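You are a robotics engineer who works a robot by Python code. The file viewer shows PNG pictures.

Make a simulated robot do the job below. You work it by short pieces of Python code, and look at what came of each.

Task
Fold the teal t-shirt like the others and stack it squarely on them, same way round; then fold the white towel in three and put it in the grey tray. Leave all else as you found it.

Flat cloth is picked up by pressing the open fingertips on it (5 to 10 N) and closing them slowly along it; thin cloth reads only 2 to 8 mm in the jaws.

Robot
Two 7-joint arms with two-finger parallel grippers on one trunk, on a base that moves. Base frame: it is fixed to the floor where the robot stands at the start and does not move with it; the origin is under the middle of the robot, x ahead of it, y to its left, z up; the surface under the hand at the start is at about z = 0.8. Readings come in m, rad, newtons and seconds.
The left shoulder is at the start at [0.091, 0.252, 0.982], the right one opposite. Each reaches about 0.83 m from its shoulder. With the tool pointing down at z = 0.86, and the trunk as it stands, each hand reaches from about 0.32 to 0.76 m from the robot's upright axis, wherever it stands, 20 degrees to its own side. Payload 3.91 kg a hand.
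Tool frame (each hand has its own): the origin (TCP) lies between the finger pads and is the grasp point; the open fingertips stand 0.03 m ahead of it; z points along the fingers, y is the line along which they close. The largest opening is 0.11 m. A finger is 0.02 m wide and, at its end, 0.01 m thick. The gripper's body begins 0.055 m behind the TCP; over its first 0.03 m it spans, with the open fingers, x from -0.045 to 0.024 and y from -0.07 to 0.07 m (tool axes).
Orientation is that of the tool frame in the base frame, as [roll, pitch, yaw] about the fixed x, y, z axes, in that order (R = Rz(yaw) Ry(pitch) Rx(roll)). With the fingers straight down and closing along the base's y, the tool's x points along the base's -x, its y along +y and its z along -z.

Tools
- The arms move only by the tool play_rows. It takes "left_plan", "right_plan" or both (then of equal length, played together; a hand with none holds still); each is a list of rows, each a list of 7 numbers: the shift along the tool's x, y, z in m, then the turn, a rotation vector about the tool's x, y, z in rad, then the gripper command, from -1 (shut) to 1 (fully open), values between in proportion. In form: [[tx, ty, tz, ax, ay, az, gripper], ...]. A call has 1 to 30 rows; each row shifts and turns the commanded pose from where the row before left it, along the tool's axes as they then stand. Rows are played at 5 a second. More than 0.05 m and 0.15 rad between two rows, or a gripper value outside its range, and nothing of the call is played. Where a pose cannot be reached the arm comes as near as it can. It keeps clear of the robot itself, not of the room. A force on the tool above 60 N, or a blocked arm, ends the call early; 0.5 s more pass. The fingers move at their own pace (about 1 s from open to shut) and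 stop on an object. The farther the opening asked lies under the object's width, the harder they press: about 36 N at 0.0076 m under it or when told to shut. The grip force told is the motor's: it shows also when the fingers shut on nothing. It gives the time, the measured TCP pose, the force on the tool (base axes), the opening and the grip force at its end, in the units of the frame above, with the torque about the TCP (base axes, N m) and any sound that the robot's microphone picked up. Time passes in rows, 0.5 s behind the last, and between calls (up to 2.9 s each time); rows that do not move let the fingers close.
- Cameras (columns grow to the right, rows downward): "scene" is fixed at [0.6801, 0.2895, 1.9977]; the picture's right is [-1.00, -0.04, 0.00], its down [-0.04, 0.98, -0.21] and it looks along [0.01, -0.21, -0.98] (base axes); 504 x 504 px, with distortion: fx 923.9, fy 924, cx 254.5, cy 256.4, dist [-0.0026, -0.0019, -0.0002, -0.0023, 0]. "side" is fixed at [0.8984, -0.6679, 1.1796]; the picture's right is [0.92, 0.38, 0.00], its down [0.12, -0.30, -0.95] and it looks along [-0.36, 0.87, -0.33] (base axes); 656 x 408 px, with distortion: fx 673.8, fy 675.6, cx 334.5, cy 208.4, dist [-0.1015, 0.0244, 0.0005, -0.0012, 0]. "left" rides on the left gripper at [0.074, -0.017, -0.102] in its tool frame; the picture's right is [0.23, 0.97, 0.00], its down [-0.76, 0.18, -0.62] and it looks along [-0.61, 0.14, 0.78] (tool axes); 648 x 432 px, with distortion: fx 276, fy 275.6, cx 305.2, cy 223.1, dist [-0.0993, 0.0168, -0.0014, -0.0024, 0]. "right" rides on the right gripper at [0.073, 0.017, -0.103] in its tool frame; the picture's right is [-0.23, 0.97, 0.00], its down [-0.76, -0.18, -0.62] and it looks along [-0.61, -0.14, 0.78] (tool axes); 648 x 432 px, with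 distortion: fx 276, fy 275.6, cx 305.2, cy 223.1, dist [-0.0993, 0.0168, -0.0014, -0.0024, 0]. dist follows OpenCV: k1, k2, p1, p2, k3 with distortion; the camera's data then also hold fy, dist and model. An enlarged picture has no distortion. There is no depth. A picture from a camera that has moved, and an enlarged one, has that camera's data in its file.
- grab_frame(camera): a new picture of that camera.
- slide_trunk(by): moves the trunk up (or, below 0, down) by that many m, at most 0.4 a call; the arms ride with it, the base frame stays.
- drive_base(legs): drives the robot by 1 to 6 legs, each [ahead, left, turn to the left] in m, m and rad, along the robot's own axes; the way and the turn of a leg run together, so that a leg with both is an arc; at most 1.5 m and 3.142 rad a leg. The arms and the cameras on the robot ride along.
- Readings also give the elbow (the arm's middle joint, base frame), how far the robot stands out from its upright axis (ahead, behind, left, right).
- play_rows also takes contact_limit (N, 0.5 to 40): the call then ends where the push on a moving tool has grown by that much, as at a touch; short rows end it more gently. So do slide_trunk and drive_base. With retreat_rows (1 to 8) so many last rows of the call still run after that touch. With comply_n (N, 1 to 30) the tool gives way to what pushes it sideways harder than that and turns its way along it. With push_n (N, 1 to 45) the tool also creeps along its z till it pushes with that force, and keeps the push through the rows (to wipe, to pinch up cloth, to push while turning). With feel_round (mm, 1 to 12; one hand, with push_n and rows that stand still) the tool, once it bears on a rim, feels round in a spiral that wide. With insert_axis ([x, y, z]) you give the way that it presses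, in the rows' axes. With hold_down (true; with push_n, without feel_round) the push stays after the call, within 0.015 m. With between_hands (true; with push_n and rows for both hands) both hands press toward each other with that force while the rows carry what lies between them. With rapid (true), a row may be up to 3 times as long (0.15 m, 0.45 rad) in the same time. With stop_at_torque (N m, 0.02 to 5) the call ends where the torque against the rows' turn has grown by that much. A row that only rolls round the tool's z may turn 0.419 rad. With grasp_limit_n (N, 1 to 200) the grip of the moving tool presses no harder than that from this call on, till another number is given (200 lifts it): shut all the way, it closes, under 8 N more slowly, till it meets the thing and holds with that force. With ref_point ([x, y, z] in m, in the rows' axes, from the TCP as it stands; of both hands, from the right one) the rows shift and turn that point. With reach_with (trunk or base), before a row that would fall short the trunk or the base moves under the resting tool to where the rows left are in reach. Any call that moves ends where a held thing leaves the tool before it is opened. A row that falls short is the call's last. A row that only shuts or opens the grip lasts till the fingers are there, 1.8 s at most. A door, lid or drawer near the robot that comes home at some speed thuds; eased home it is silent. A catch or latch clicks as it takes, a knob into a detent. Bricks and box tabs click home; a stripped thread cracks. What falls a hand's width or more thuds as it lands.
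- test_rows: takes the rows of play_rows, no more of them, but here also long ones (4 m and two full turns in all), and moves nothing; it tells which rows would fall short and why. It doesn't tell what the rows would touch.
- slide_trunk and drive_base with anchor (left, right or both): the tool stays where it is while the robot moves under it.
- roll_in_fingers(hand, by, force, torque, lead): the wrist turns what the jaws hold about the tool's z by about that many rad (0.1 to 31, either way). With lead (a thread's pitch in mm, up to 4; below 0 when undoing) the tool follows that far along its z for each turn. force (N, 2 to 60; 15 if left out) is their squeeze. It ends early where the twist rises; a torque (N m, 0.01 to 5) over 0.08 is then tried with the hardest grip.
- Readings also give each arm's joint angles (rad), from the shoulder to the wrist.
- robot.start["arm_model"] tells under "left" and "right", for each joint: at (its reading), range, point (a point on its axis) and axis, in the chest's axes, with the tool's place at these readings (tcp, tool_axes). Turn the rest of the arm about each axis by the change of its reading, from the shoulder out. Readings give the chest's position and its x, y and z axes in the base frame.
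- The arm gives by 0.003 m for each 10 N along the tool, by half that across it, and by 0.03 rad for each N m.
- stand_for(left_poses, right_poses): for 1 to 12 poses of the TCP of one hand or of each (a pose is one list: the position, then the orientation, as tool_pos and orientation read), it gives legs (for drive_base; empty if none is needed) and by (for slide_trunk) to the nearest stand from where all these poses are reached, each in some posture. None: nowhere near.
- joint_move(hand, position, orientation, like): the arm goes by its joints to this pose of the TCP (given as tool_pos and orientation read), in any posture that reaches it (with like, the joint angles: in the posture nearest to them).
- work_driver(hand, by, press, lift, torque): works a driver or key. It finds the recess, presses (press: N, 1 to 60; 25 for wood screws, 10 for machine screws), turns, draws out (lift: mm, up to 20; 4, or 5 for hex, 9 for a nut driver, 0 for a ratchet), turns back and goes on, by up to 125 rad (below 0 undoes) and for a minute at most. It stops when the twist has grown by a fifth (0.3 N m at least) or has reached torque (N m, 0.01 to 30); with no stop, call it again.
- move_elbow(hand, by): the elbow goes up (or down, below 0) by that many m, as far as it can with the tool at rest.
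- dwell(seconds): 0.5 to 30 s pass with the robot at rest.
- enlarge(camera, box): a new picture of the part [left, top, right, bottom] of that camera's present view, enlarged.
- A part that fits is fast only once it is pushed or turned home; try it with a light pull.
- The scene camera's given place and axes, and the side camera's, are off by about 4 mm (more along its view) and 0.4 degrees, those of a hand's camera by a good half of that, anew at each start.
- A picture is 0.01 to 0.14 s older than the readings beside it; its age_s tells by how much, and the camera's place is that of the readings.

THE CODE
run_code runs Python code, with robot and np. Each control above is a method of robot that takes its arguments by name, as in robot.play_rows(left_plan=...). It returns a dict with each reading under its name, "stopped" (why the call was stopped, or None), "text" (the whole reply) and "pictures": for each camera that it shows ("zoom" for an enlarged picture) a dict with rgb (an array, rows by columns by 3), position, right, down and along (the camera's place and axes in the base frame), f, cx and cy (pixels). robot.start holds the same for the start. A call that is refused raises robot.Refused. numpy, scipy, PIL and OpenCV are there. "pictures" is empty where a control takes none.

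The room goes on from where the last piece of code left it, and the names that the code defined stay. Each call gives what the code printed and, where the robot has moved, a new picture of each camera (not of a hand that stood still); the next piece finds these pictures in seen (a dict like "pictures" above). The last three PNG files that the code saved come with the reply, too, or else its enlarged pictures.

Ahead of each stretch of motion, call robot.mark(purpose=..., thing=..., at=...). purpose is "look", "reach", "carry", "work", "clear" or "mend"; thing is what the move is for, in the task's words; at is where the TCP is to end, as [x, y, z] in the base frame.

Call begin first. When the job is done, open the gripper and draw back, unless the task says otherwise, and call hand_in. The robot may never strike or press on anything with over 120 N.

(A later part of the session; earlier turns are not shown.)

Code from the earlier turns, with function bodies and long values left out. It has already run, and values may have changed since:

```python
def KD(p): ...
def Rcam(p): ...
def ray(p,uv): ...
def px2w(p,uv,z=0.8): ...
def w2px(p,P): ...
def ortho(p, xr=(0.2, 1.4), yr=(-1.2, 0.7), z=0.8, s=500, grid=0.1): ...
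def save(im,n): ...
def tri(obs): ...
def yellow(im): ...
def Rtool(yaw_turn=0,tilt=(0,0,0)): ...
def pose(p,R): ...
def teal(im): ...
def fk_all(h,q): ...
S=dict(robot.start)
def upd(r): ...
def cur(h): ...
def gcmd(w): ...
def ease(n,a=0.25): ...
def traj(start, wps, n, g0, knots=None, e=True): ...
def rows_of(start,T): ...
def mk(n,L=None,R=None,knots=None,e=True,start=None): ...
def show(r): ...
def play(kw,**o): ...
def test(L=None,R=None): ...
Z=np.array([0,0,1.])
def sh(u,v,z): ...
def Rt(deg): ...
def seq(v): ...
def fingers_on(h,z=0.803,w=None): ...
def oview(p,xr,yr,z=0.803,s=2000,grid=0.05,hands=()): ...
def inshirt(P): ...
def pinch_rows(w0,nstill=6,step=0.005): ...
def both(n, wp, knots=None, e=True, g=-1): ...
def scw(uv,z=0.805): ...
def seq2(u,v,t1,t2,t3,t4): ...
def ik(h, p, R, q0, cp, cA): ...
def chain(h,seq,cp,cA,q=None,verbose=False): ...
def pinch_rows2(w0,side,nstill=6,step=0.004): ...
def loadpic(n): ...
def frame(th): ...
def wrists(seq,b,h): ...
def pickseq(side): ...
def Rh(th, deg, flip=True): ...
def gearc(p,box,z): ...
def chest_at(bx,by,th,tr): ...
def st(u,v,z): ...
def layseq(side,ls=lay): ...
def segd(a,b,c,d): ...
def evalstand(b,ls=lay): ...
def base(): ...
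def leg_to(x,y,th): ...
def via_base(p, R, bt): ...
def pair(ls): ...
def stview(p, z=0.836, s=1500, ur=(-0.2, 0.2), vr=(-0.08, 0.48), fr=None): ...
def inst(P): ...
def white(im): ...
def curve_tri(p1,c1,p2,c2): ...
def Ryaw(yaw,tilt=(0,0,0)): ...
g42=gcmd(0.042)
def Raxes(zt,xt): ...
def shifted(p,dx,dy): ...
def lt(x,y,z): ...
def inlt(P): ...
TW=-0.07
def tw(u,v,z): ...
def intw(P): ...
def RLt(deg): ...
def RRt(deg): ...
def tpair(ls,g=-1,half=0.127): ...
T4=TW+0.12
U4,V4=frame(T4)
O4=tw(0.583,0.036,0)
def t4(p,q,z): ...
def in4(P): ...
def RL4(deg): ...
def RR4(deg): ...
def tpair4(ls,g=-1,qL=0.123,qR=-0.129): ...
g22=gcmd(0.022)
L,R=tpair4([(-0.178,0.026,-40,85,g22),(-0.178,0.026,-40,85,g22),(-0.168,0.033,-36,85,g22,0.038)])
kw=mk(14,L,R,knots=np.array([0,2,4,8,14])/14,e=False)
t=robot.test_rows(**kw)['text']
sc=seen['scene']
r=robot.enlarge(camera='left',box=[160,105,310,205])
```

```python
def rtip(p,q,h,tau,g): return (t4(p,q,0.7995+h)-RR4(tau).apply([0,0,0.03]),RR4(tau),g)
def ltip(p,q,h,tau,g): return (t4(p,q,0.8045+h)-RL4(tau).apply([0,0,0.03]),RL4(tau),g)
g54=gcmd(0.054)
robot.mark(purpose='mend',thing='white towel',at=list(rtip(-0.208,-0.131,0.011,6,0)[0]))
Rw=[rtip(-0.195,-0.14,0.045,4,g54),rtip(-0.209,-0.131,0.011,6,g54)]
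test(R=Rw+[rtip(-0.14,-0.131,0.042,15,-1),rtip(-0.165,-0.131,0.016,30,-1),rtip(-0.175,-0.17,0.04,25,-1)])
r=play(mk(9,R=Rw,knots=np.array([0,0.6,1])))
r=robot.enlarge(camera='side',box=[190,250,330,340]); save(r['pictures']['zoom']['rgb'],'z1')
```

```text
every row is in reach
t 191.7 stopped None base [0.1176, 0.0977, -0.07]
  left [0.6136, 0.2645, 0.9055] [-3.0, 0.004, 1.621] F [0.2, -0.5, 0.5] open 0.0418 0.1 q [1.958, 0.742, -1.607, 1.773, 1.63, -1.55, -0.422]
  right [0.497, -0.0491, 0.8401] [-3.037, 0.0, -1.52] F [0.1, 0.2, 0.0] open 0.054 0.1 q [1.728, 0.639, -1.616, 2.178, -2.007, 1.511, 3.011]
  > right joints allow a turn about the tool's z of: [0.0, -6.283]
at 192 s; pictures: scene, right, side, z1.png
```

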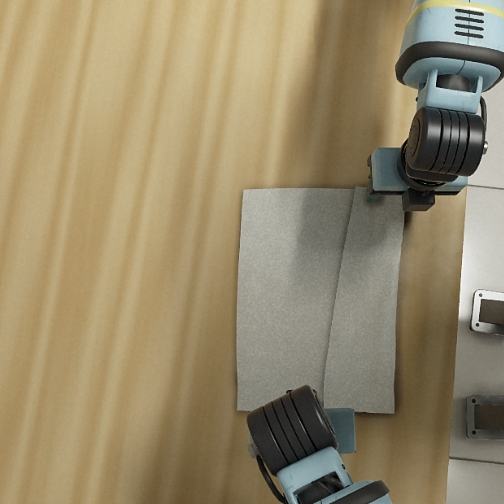

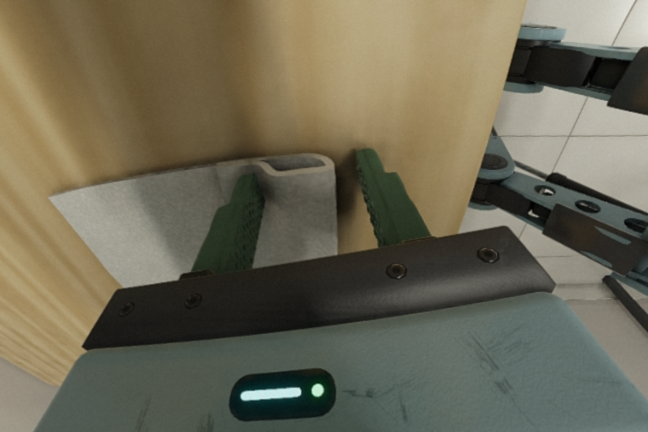

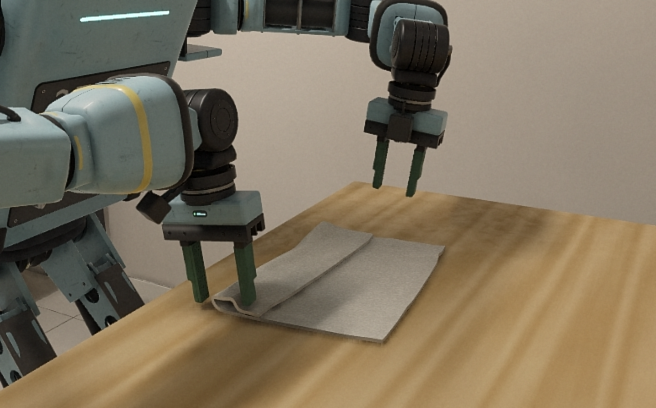

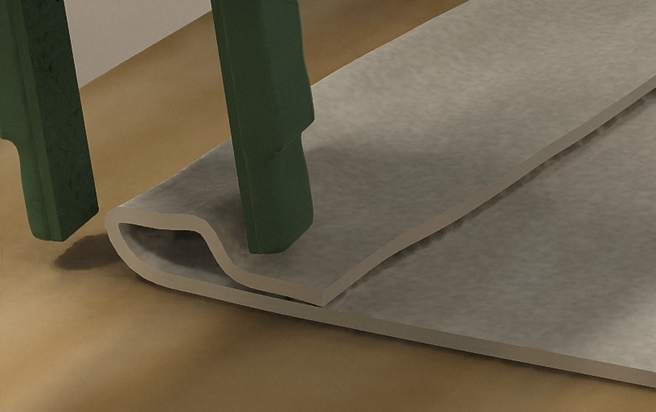

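```python
Rw=[rtip(-0.207,-0.131,0.009,6,gcmd(0.046)),rtip(-0.195,-0.131,0.0105,6,gcmd(0.014)),rtip(-0.194,-0.131,0.0115,6,-1),rtip(-0.194,-0.131,0.0115,6,-1)]
r=play(mk(13,R=Rw,knots=np.array([0,2,9,10,13])/13,e=False))
r=robot.enlarge(camera='side',box=[190,250,330,340]); save(r['pictures']['zoom']['rgb'],'z1')
r=robot.enlarge(camera='right',box=[230,115,380,225]); save(r['pictures']['zoom']['rgb'],'z2')
```

```text
t 194.4 stopped None base [0.1176, 0.0977, -0.07]
  left [0.6134, 0.2646, 0.9053] [-3.0, 0.004, 1.621] F [0.4, -0.5, 0.3] open 0.0418 0.0 q [1.958, 0.742, -1.607, 1.773, 1.63, -1.55, -0.422]
  right [0.5116, -0.0476, 0.8416] [-3.028, 0.002, -1.522] F [-0.2, 0.3, 1.3] open 0.0073 13.7 q [1.733, 0.627, -1.604, 2.135, -2.0, 1.504, 2.978]
  > right joints allow a turn about the tool's z of: [0.349, -6.109]
at 194 s; pictures: scene, right, side, z1.png, z2.png
```

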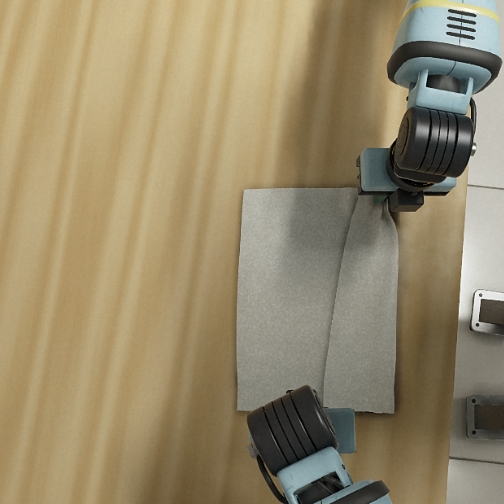

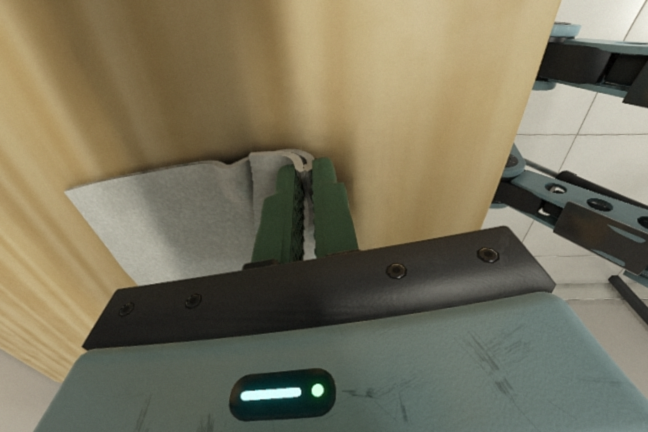

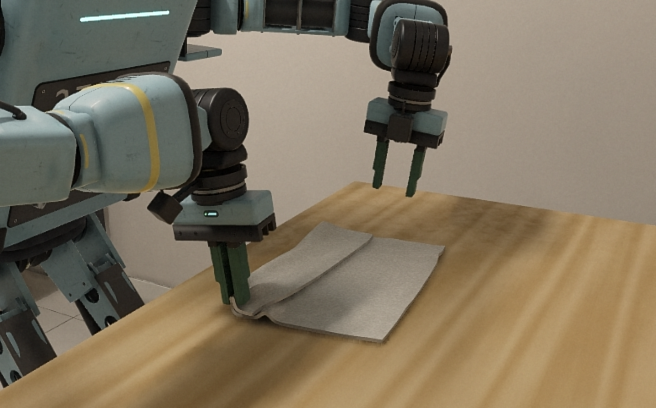

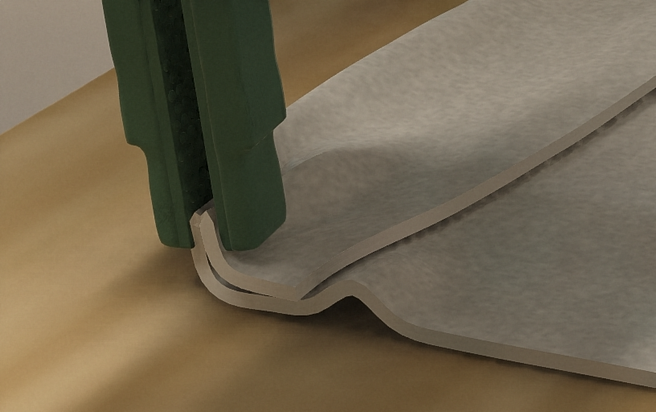

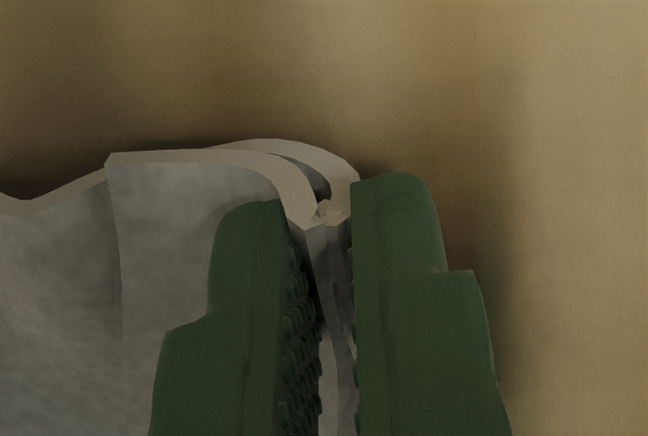

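```python
Rw=[rtip(-0.196,-0.131,0.036,6,-1),rtip(-0.17,-0.131,0.05,8,-1),rtip(-0.143,-0.131,0.042,12,-1)]
r=play(mk(9,R=Rw,knots=np.array([0,3,6,9])/9,e=False))
r=robot.enlarge(camera='side',box=[190,230,350,340]); save(r['pictures']['zoom']['rgb'],'z1')
r=robot.enlarge(camera='right',box=[230,95,400,225]); save(r['pictures']['zoom']['rgb'],'z2')
```

```text
t 196.6 stopped None base [0.1176, 0.0977, -0.07]
  left [0.6135, 0.2646, 0.9052] [-2.998, 0.004, 1.621] F [0.4, -0.7, 0.1] open 0.0418 0.0 q [1.957, 0.742, -1.607, 1.773, 1.63, -1.55, -0.422]
  right [0.5602, -0.045, 0.8701] [-2.937, 0.0, -1.518] F [0.1, 0.1, 0.1] open 0.0073 13.0 q [1.794, 0.6, -1.566, 2.046, -2.004, 1.497, 2.908]
  > right joints allow a turn about the tool's z of: [0.349, -6.109]
at 197 s; pictures: scene, right, side, z1.png, z2.png
```

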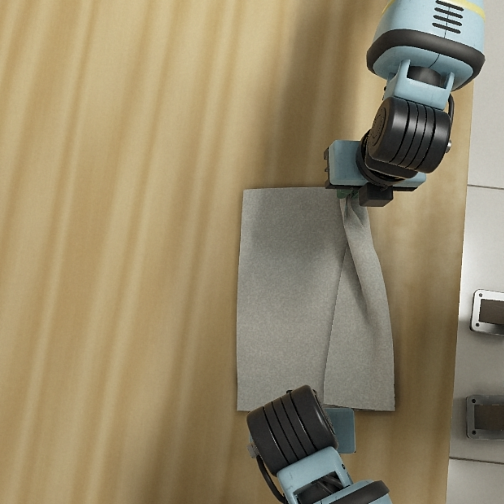

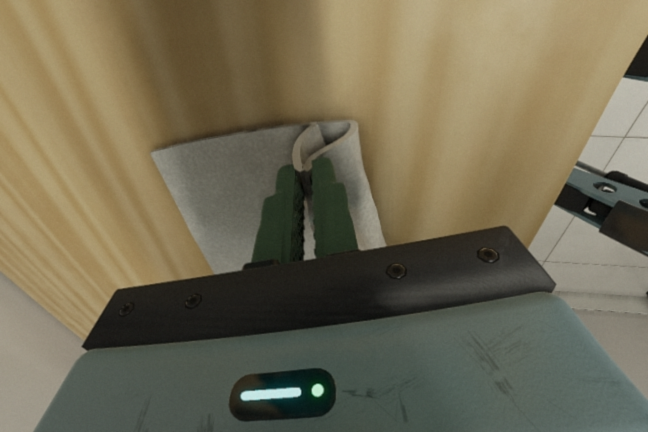

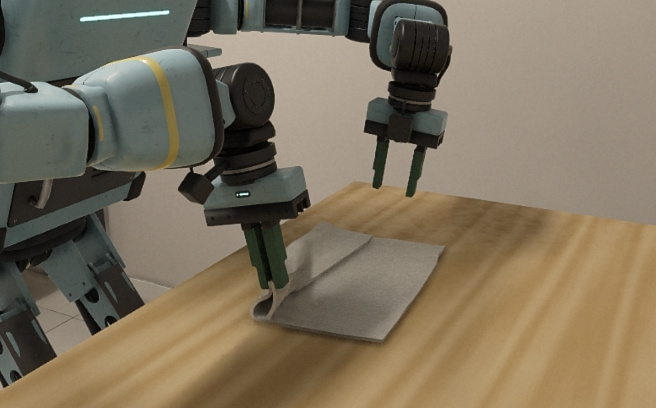

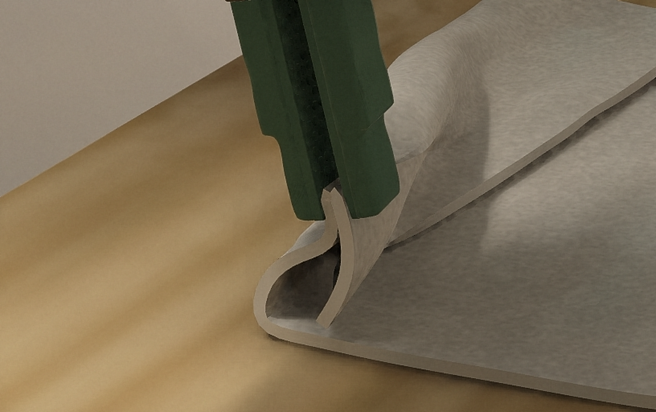

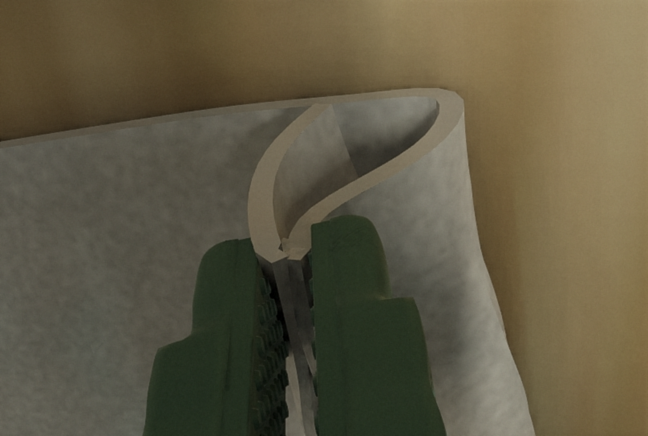

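```python
Rw=[rtip(-0.125,-0.133,0.05,14,-1),rtip(-0.105,-0.135,0.05,18,-1)]
r=play(mk(5,R=Rw))
r=robot.enlarge(camera='side',box=[210,230,370,340]); save(r['pictures']['zoom']['rgb'],'z1')
r=robot.enlarge(camera='right',box=[230,95,400,225]); save(r['pictures']['zoom']['rgb'],'z2')
```

```text
t 198.0 stopped None base [0.1176, 0.0977, -0.07]
  left [0.6135, 0.2646, 0.9053] [-3.0, 0.004, 1.621] F [0.0, -0.4, 0.0] open 0.0418 0.1 q [1.957, 0.742, -1.607, 1.773, 1.63, -1.55, -0.422]
  right [0.594, -0.0471, 0.8772] [-2.826, -0.002, -1.52] F [-0.3, 0.0, 0.1] open 0.0073 12.7 q [1.801, 0.597, -1.559, 2.002, -2.1, 1.461, 2.88]
  > right joints allow a turn about the tool's z of: [0.698, -6.109]
at 198 s; pictures: scene, right, side, z1.png, z2.png
```

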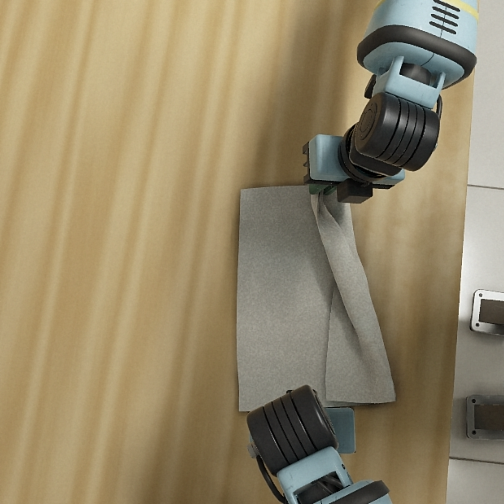

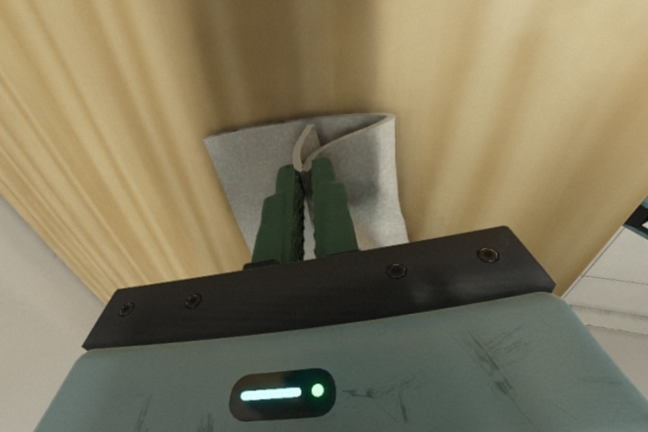

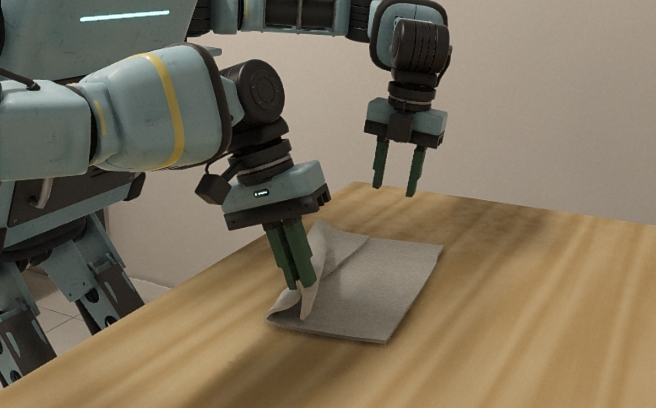

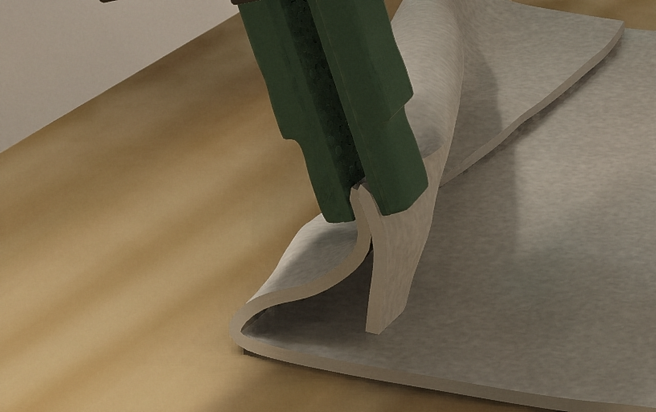

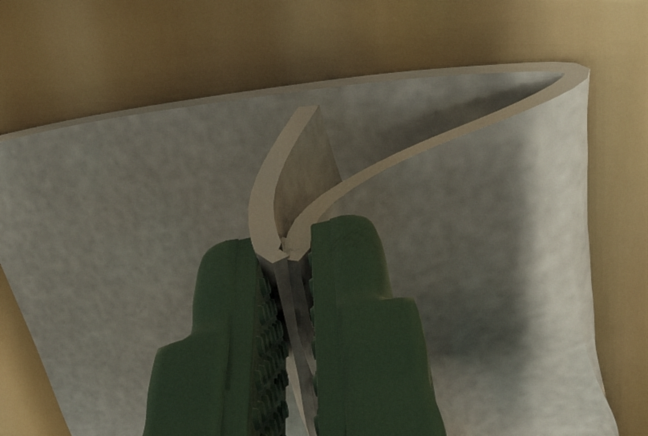

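```python
Rw=[rtip(-0.112,-0.133,0.042,20,-1),rtip(-0.135,-0.130,0.028,26,-1),rtip(-0.158,-0.129,0.017,30,-1)]
kw=mk(10,R=Rw,knots=np.array([0,2,6,10])/10,e=False); t=robot.test_rows(**kw)['text']; print(t)
if 'every row' in t:
    r=play(kw); print(S['right_elbow'])
    r=robot.enlarge(camera='side',box=[200,230,360,340]); save(r['pictures']['zoom']['rgb'],'z1')
    r=robot.enlarge(camera='right',box=[210,95,400,225]); save(r['pictures']['zoom']['rgb'],'z2')
```

```text
every row is in reach
t 200.6 stopped None base [0.1176, 0.0977, -0.07]
  left [0.6137, 0.2646, 0.905] [-2.998, 0.004, 1.621] F [0.3, -0.6, 0.3] open 0.0418 0.1 q [1.957, 0.742, -1.609, 1.772, 1.628, -1.55, -0.422]
  right [0.5363, -0.0439, 0.8436] [-2.62, 0.004, -1.529] F [0.3, 0.0, 1.2] open 0.007 12.5 q [1.503, 0.648, -1.492, 2.262, -2.571, 1.581, 3.018]
  > right joints allow a turn about the tool's z of: [0.524, -6.283]
[0.396, -0.3539, 0.9989]
at 201 s; pictures: scene, right, side, z1.png, z2.png
```

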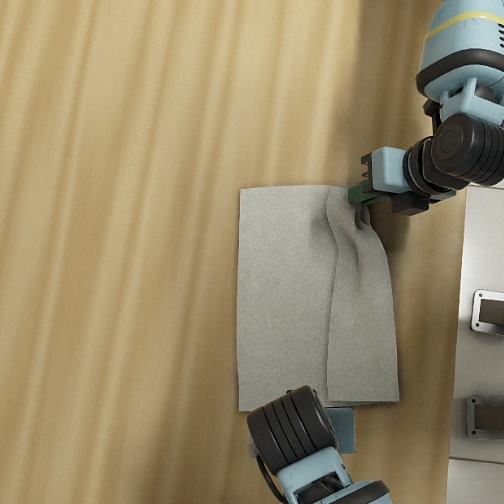

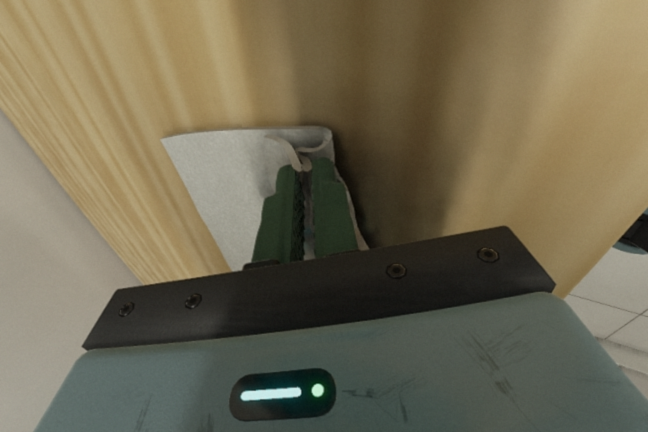

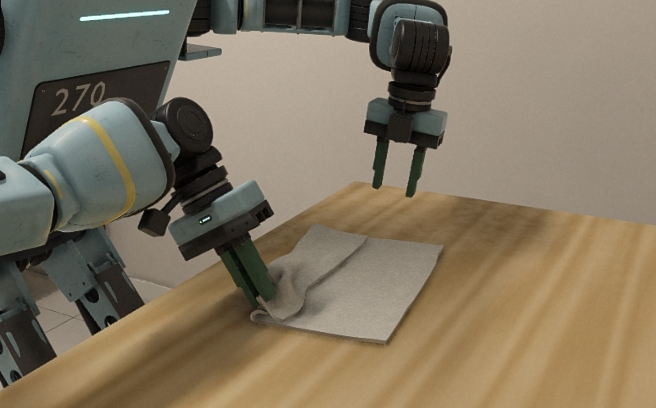

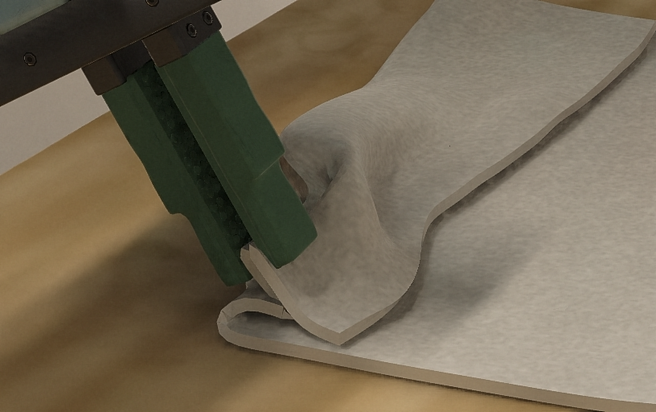

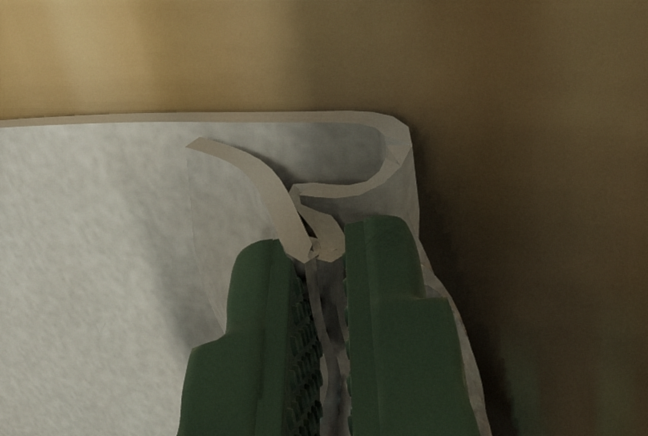

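```python
Rw=[rtip(-0.164,-0.129,0.0167,20,gcmd(0.02)),rtip(-0.1715,-0.129,0.015,10,gcmd(0.035)),rtip(-0.179,-0.129,0.0125,0,gcmd(0.05)),rtip(-0.187,-0.129,0.0135,0,gcmd(0.068)),rtip(-0.187,-0.131,0.05,0,gcmd(0.068))]
kw=mk(14,R=Rw,knots=np.array([0,3,6,9,11,14])/14,e=False); t=robot.test_rows(**kw)['text']; print(t)
if 'every row' in t:
    r=play(kw)
    r=robot.enlarge(camera='side',box=[190,230,360,345]); save(r['pictures']['zoom']['rgb'],'z1')
    r=robot.enlarge(camera='right',box=[190,75,420,225]); save(r['pictures']['zoom']['rgb'],'z2')
```

```text
every row is in reach
t 203.9 stopped None base [0.1176, 0.0977, -0.07]
  left [0.6137, 0.2645, 0.9051] [-2.998, 0.004, 1.621] F [0.1, -0.6, 0.1] open 0.0418 0.1 q [1.955, 0.74, -1.609, 1.772, 1.628, -1.548, -0.424]
  right [0.5218, -0.047, 0.8791] [-3.138, -0.005, -1.511] F [0.6, 0.1, 0.3] open 0.068 0.1 q [1.607, 0.576, -1.319, 2.056, -1.887, 1.745, 2.85]
  > right joints allow a turn about the tool's z of: [0.175, -5.934]
at 204 s; pictures: scene, right, side, z1.png, z2.png
```

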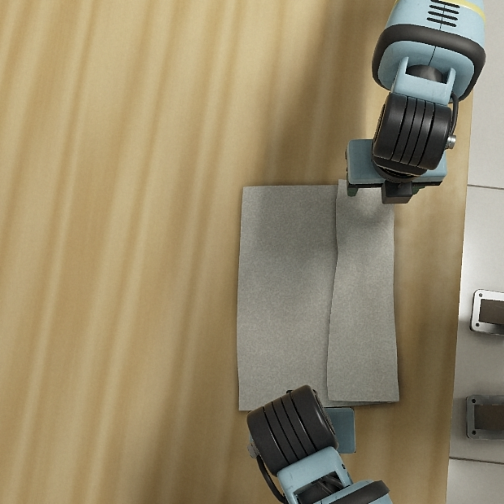

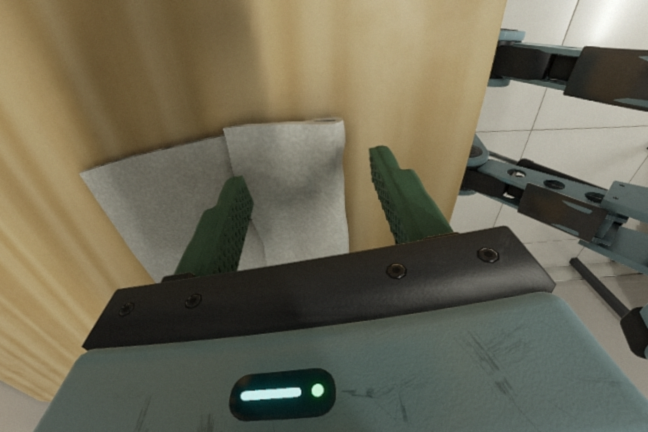

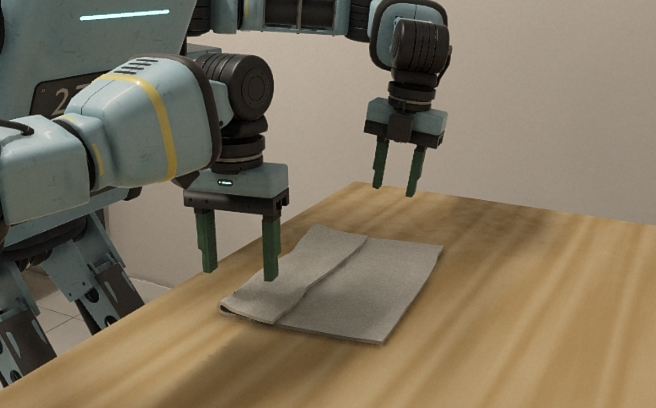

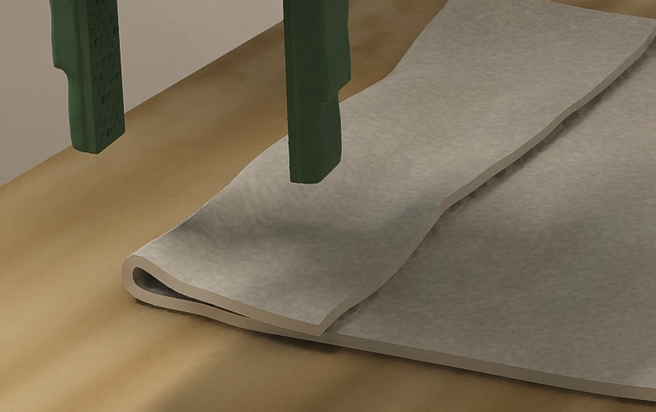

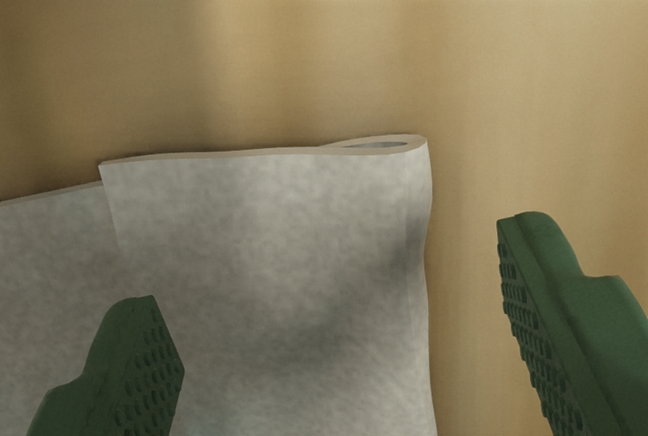

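```python
P20=dict(seen); sc=seen['scene']
save(oview(sc,(0.44,0.8),(-0.12,0.3),z=0.806,s=2000),'a')
print('far R,mid,L',in4(scw([(243.5,186),(237,300),(239,410.5)],0.804)).tolist())
print('fold',in4(scw([(394,208),(394,250),(396,300),(398,350),(399,401)],0.81)).tolist())
print('flap edge',in4(scw([(339,180),(337,250),(332,300),(328,350),(328,385)],0.81)).tolist())
print('right cam',in4(px2w(seen['right'],[(80,175),(223,128),(344,120),(150,270)],0.805)).tolist())
l=robot.grab_frame(camera='left')['pictures']['left']; save(l['rgb'],'l'); P20['left']=l
```

```text
far R,mid,L [[-0.009, -0.151, 0.804], [0.0008, 0.0039, 0.804], [-0.0009, 0.1466, 0.804]]
fold [[-0.209, -0.1167, 0.81], [-0.2066, -0.0595, 0.81], [-0.2064, 0.0071, 0.81], [-0.2063, 0.0723, 0.81], [-0.2048, 0.1373, 0.81]]
flap edge [[-0.137, -0.1562, 0.81], [-0.1315, -0.0603, 0.81], [-0.123, 0.0062, 0.81], [-0.116, 0.0713, 0.81], [-0.1149, 0.116, 0.81]]
right cam [[-0.0148, -0.1504, 0.805], [-0.1377, -0.1565, 0.805], [-0.2155, -0.1442, 0.805], [-0.0102, -0.0427, 0.805]]
at 204 s; pictures: a.png, l.png
```

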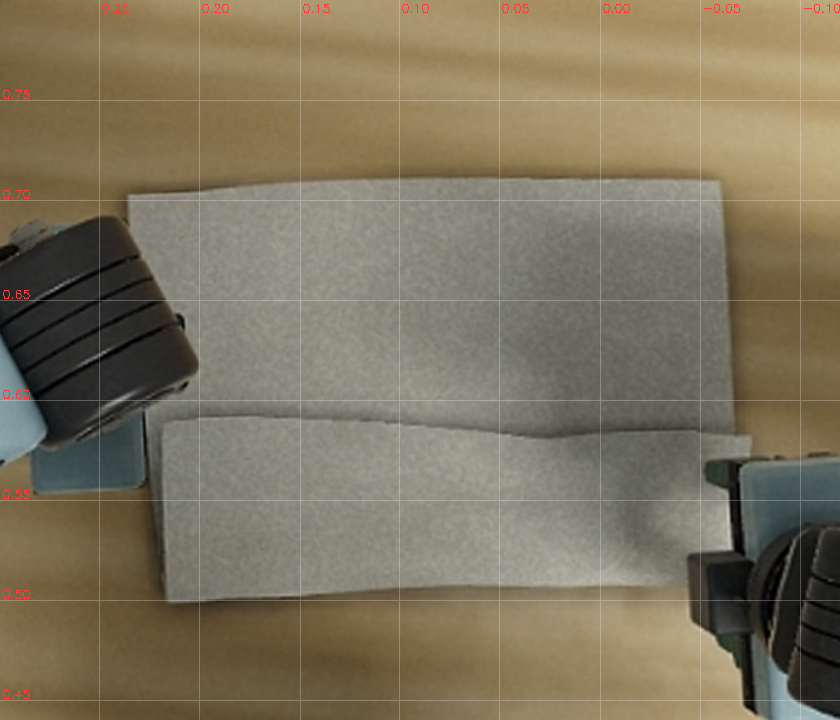

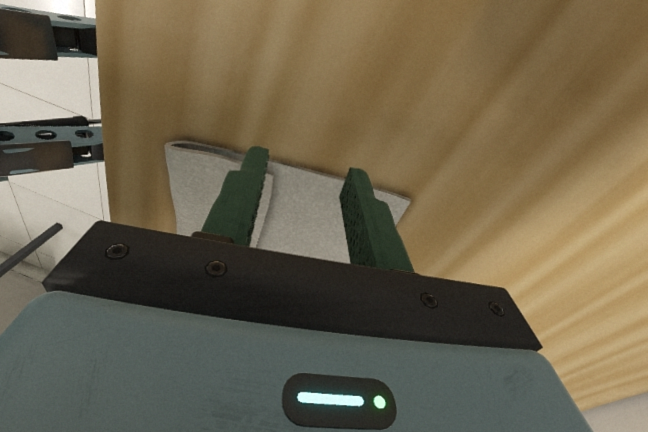

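```python
g38=gcmd(0.038)
pL,pR,qL,qR=-0.001-0.014,-0.0125-0.014,0.128,-0.132
robot.mark(purpose='reach',thing='white towel',at=list(ltip(pL,qL,0.003,-4,0)[0]))
def seq3(tip,p,q): return [tip(p,q,0.03,-4,g38),tip(p,q,0.0,-4,g38),tip(p-0.09,q,0.068,12,-1),tip(p-0.135,q,0.05,28,-1),tip(p-0.152,q,0.022,38,-1),tip(p-0.16,q+np.sign(q)*0.04,0.035,32,-1)]
test(seq3(ltip,pL,qL),seq3(rtip,pR,qR))
r=play(mk(7,[ltip(pL,qL,0.022,-4,g38)],[rtip(pR,qR,0.022,-4,g38)]))
```

```text
left hand would fall short: row 6 (row 6: joint 4 at its end (1 is at the shoulder); short by 0.006 m and 0.017 rad; the last pose is in reach with the trunk moved by 0.05 m; with reach_with the robot looks for a place from which the rows are in reach)
t 205.7 stopped None base [0.1176, 0.0977, -0.07]
  left [0.6825, 0.2201, 0.8565] [-3.07, -0.002, 1.621] F [0.0, -0.2, 0.0] open 0.0389 0.1 q [1.895, 0.515, -1.646, 1.436, 1.532, -1.452, -0.527]
  right [0.6837, -0.041, 0.8511] [3.07, 0.003, -1.519] F [0.3, 0.2, 0.0] open 0.0381 0.0 q [1.696, 0.29, -1.314, 1.237, -1.873, 1.656, 2.353]
  > left joints allow a turn about the tool's z of: [2.443, -3.491]
  > right joints allow a turn about the tool's z of: [0.698, -5.236]
at 206 s; pictures: scene, right, left, side
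```

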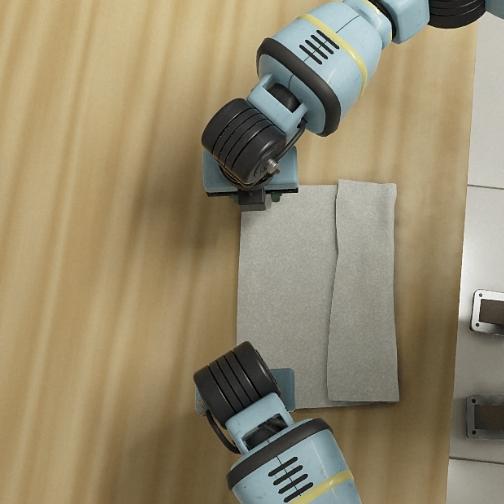

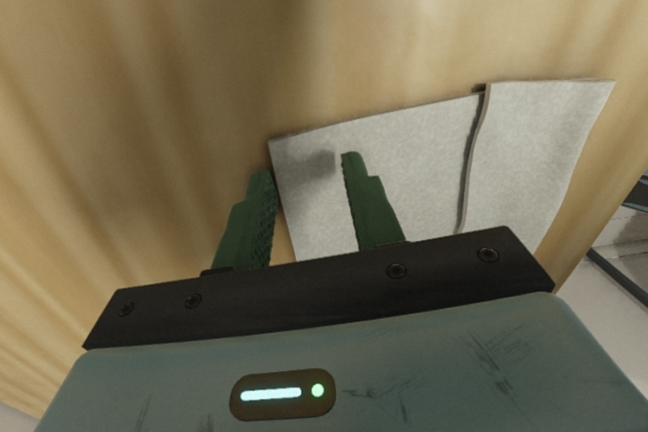

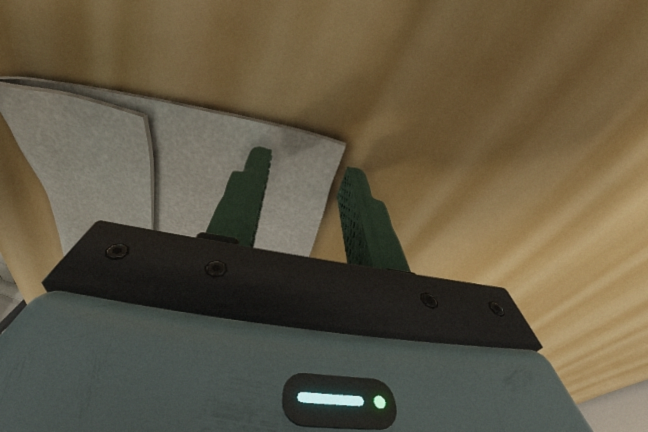

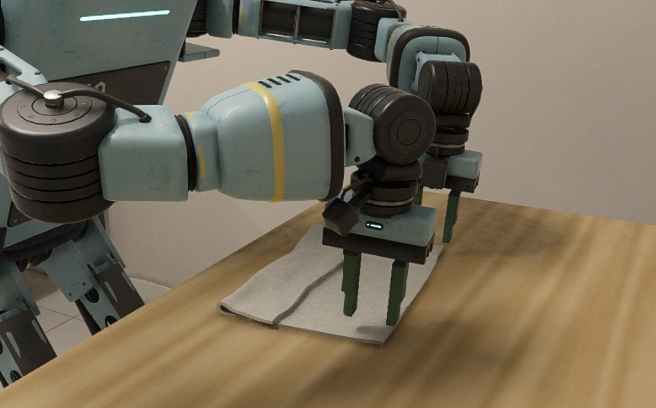

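```python
P21=dict(seen)
Lc=shifted(seen['left'],-1.5,-6); Rc=seen['right']
print('left far edge',in4(px2w(Lc,[(346,144),(337,175),(327,205),(200,110),(148,116)],0.809)).tolist())
print('right far edge',in4(px2w(Rc,[(269,141),(277,185),(288,230),(470,95),(488,83),(614,82)],0.804)).tolist())
for h in('left','right'):
    print(h,[in4(c).mean(0).round(4).tolist() for c in fingers_on(h)],[w2px(Lc if h=='left' else Rc,c).round(0).tolist() for c in fingers_on(h)])
```

```text
left far edge [[0.0038, 0.1439, 0.809], [0.0048, 0.1234, 0.809], [0.0051, 0.1001, 0.809], [-0.0801, 0.143, 0.809], [-0.111, 0.1326, 0.809]]
right far edge [[-0.0124, -0.1528, 0.804], [-0.0086, -0.1244, 0.804], [-0.0056, -0.0875, 0.804], [-0.1277, -0.1521, 0.804], [-0.1378, -0.1566, 0.804], [-0.222, -0.1417, 0.804]]
left [[-0.0397, 0.1278, 0.8283], [0.009, 0.1279, 0.8248]] [[[267.0, 183.0], [273.0, 151.0], [253.0, 147.0], [249.0, 180.0]], [[334.0, 196.0], [345.0, 166.0], [362.0, 170.0], [350.0, 200.0]]]
right [[-0.0032, -0.1329, 0.8194], [-0.0512, -0.133, 0.8229]] [[[277.0, 201.0], [266.0, 171.0], [248.0, 175.0], [260.0, 204.0]], [[342.0, 188.0], [336.0, 156.0], [355.0, 152.0], [360.0, 185.0]]]
at 206 s; pictures: none, as the robot has not moved
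```

```python
pL,pR,qL,qR=-0.011,-0.0245,0.126,-0.134
r=play(mk(3,[ltip(pL,qL,0.007,-4,g38)],[rtip(pR,qR,0.007,-4,g38)]))
robot.mark(purpose='work',thing='white towel',at=list(ltip(pL-0.016,qL,0.002,-4,0)[0]))
def pinch3(w0,side,last=0.010):
    ws=list(np.arange(w0-0.004,last-1e-4,-0.004)); rows=[[0,0,0,0,0,0,gcmd(w0)] for i in range(5)]; wp=w0
    for w in ws: rows.append([0,side*(wp-w)/2,0,0,0,0,gcmd(w)]); wp=w
    rows.append([0,side*(wp-0.006)/2,0,0,0,0,-1.0])
    return rows+[[0,0,0,0,0,0,-1.0] for i in range(3)]
r=play({'left_plan':pinch3(0.038,-1),'right_plan':pinch3(0.038,1)},push_n=6)
r=robot.enlarge(camera='right',box=[240,115,380,225]); save(r['pictures']['zoom']['rgb'],'z1')
r=robot.enlarge(camera='left',box=[240,115,380,225]); save(r['pictures']['zoom']['rgb'],'z2')
```

```text
t 206.8 stopped None base [0.1176, 0.0977, -0.07]
  left [0.6873, 0.2193, 0.8414] [-3.072, -0.002, 1.623] F [0.2, -0.1, 0.4] open 0.0389 0.0 q [1.871, 0.499, -1.649, 1.396, 1.517, -1.431, -0.546]
  right [0.687, -0.0415, 0.8358] [3.07, 0.001, -1.529] F [0.1, -0.3, 0.3] open 0.0381 0.0 q [1.679, 0.278, -1.323, 1.199, -1.888, 1.628, 2.34]
  > left joints allow a turn about the tool's z of: [2.443, -3.491]
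  > right joints allow a turn about the tool's z of: [0.698, -5.236]
t 210.1 stopped None base [0.1176, 0.0977, -0.07]
  left [0.6706, 0.2177, 0.8367] [-3.079, 0.001, 1.622] F [1.6, -0.9, 5.9] open 0.0041 35.9 q [1.857, 0.527, -1.649, 1.478, 1.491, -1.419, -0.492]
  right [0.6706, -0.0422, 0.8307] [3.072, -0.003, -1.525] F [1.1, 0.1, 6.5] open 0.0051 24.8 q [1.658, 0.312, -1.33, 1.288, -1.897, 1.632, 2.388]
  > left joints allow a turn about the tool's z of: [2.443, -3.491]
  > right joints allow a turn about the tool's z of: [0.873, -5.411]
at 210 s; pictures: scene, right, left, side, z1.png, z2.png
```

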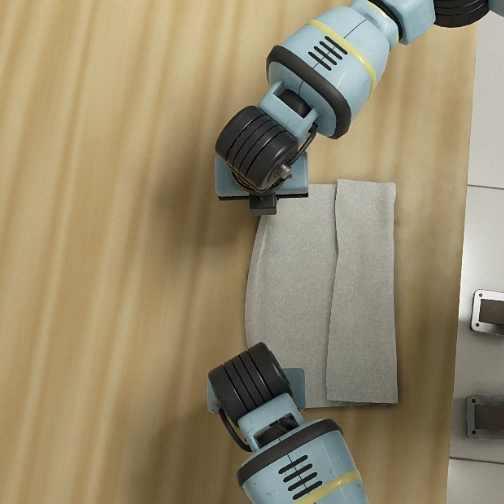

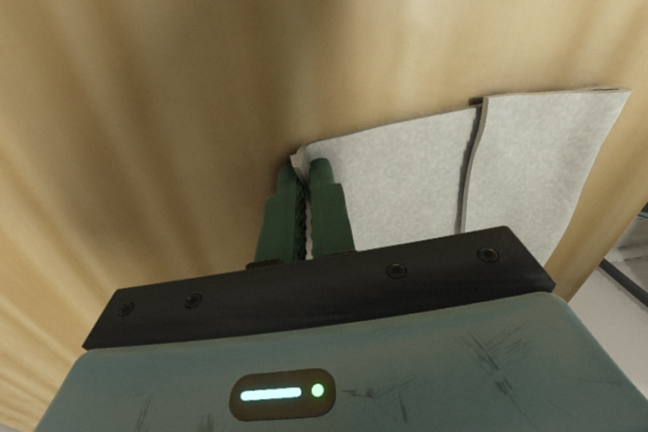

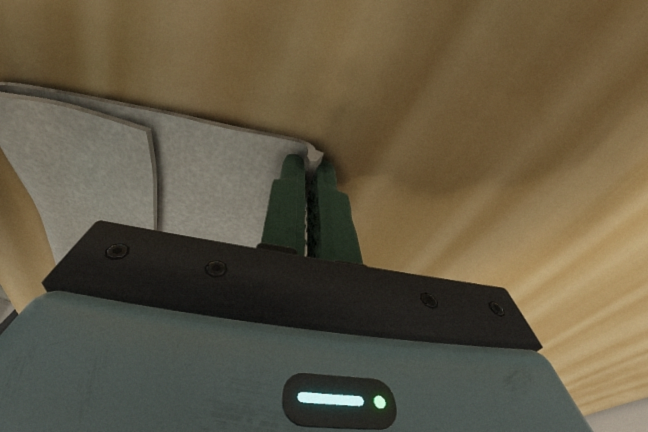

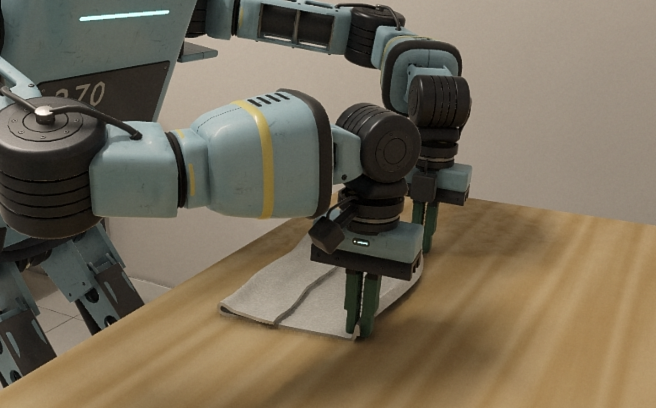

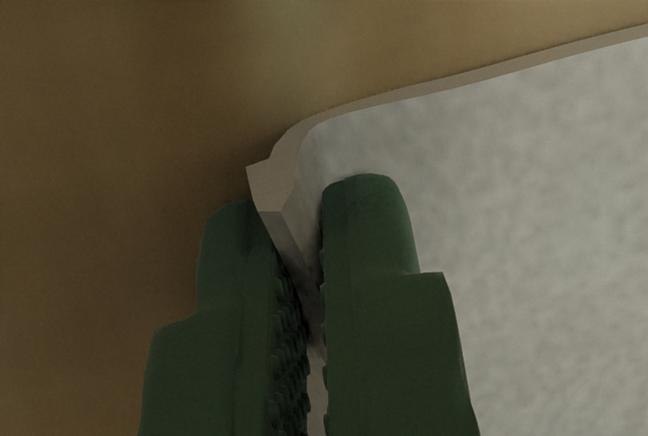

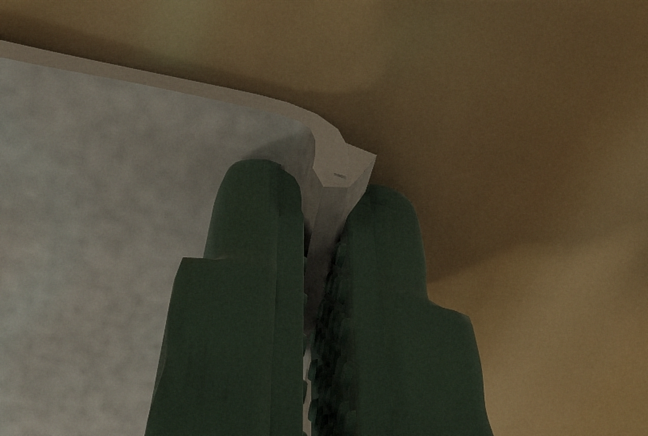

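```python
pL,pR,qL,qR=-0.027,-0.0405,0.127,-0.135
def fp(ls,g=-1):
    L=[];R=[]
    for w in ls:
        dp,h,tau=w[:3]; gg=w[3] if len(w)>3 else g; out=w[4] if len(w)>4 else 0
        L.append(ltip(pL+dp,qL+out-0.03*abs(dp),h,tau,gg)); R.append(rtip(pR+dp,qR-out-0.0*abs(dp),h,tau,gg))
    return L,R
robot.mark(purpose='work',thing='white towel',at=list(ltip(pL-0.14,qL,0.024,33,0)[0]))
L,R=fp([(-0.002,0.009,-4),(-0.02,0.037,0),(-0.07,0.067,10),(-0.118,0.052,23),(-0.138,0.026,33)])
kw=mk(19,L,R,knots=np.array([0,2,6,11,15.5,19])/19,e=False); t=robot.test_rows(**kw)['text']; print(t)
if 'every row' in t:
    r=play(kw); print(S['right_elbow'])
    r=robot.enlarge(camera='side',box=[190,200,400,345]); save(r['pictures']['zoom']['rgb'],'z1')
```

```text
every row is in reach
t 214.3 stopped None base [0.1176, 0.0977, -0.07]
  left [0.5149, 0.2079, 0.8538] [2.573, -0.003, 1.619] F [0.1, 1.7, 0.1] open 0.0041 36.1 q [1.838, 0.628, -1.888, 2.41, 0.618, -1.641, 0.414]
  right [0.5136, -0.0517, 0.8483] [-2.573, 0.0, -1.522] F [0.2, 0.0, 0.4] open 0.0043 21.6 q [1.414, 0.682, -1.45, 2.361, -2.676, 1.644, 3.005]
  > left joints allow a turn about the tool's z of: [4.014, -4.189]
  > right joints allow a turn about the tool's z of: [0.349, -6.283]
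[0.3779, -0.3619, 0.983]
at 215 s; pictures: scene, right, left, side, z1.png
```

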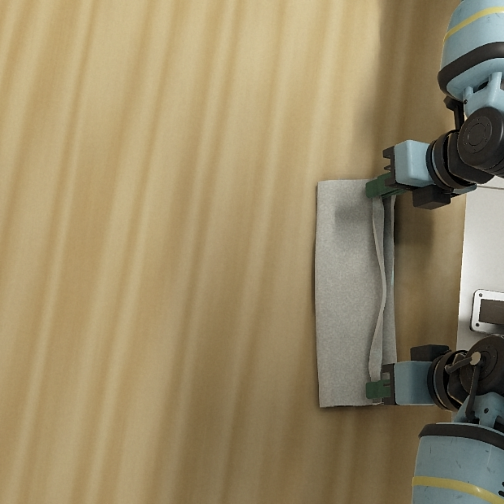

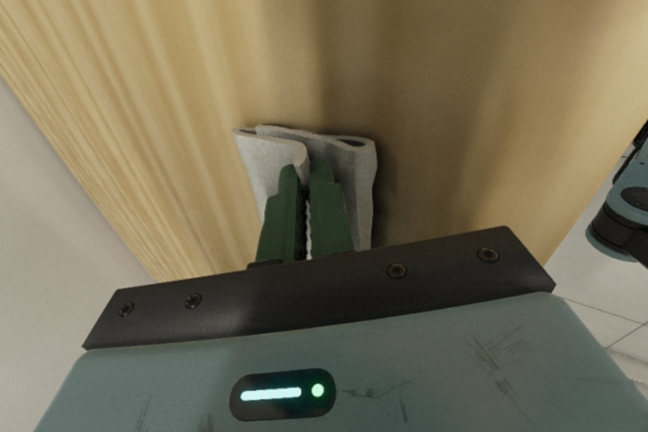

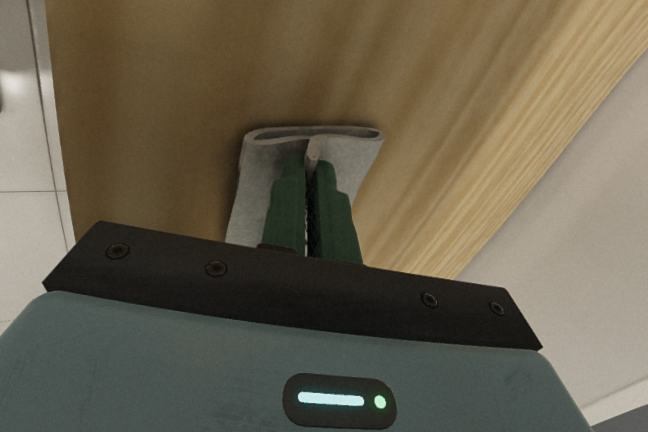

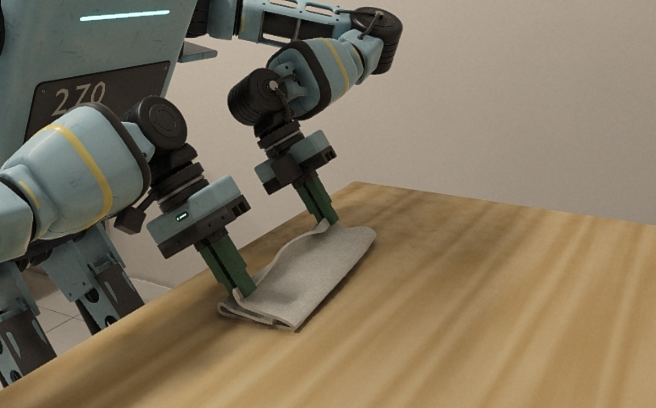

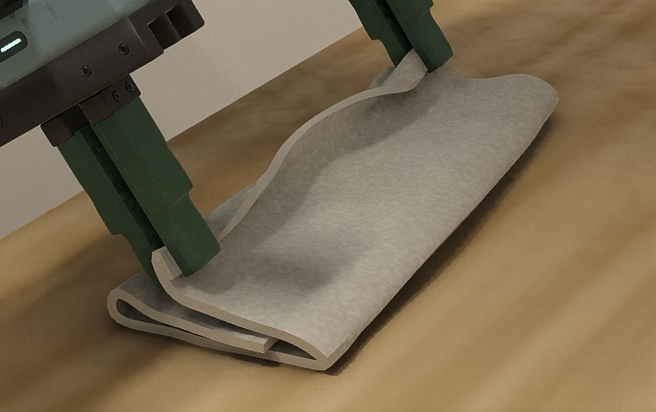

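```python
robot.mark(purpose='clear',thing='white towel',at=list(t4(-0.15,0.17,0.90)))
L,R=fp([(-0.142,0.027,32,gcmd(0.02)),(-0.142,0.028,31,gcmd(0.022)),(-0.146,0.036,22,gcmd(0.022),0.036)])
L.append((t4(-0.155,0.17,0.915),Ryaw(T4+np.pi/2-0.55),g42)); R.append((t4(-0.16,-0.178,0.91),Ryaw(T4-np.pi/2+0.55),g42))
kw=mk(15,L,R,knots=np.array([0,2,4,8,15])/15,e=False); t=robot.test_rows(**kw)['text']; print(t)
if 'every row' in t:
    r=play(kw)
    r=robot.enlarge(camera='side',box=[190,200,400,345]); save(r['pictures']['zoom']['rgb'],'z1')
```

```text
every row is in reach
t 218.1 stopped None base [0.1176, 0.0977, -0.07]
  left [0.5381, 0.2547, 0.9153] [3.136, 0.0, 1.071] F [0.0, -0.3, 0.2] open 0.0421 0.0 q [2.072, 0.831, -1.735, 2.169, 1.513, -1.442, -0.661]
  right [0.5509, -0.0922, 0.9103] [-3.135, -0.003, -0.969] F [0.5, 0.4, 0.6] open 0.0424 0.0 q [1.693, 0.682, -1.29, 2.009, -1.791, 1.731, 2.171]
  > left joints allow a turn about the tool's z of: [2.269, -3.665]
  > right joints allow a turn about the tool's z of: [0.873, -5.061]
at 218 s; pictures: scene, right, left, side, z1.png
```

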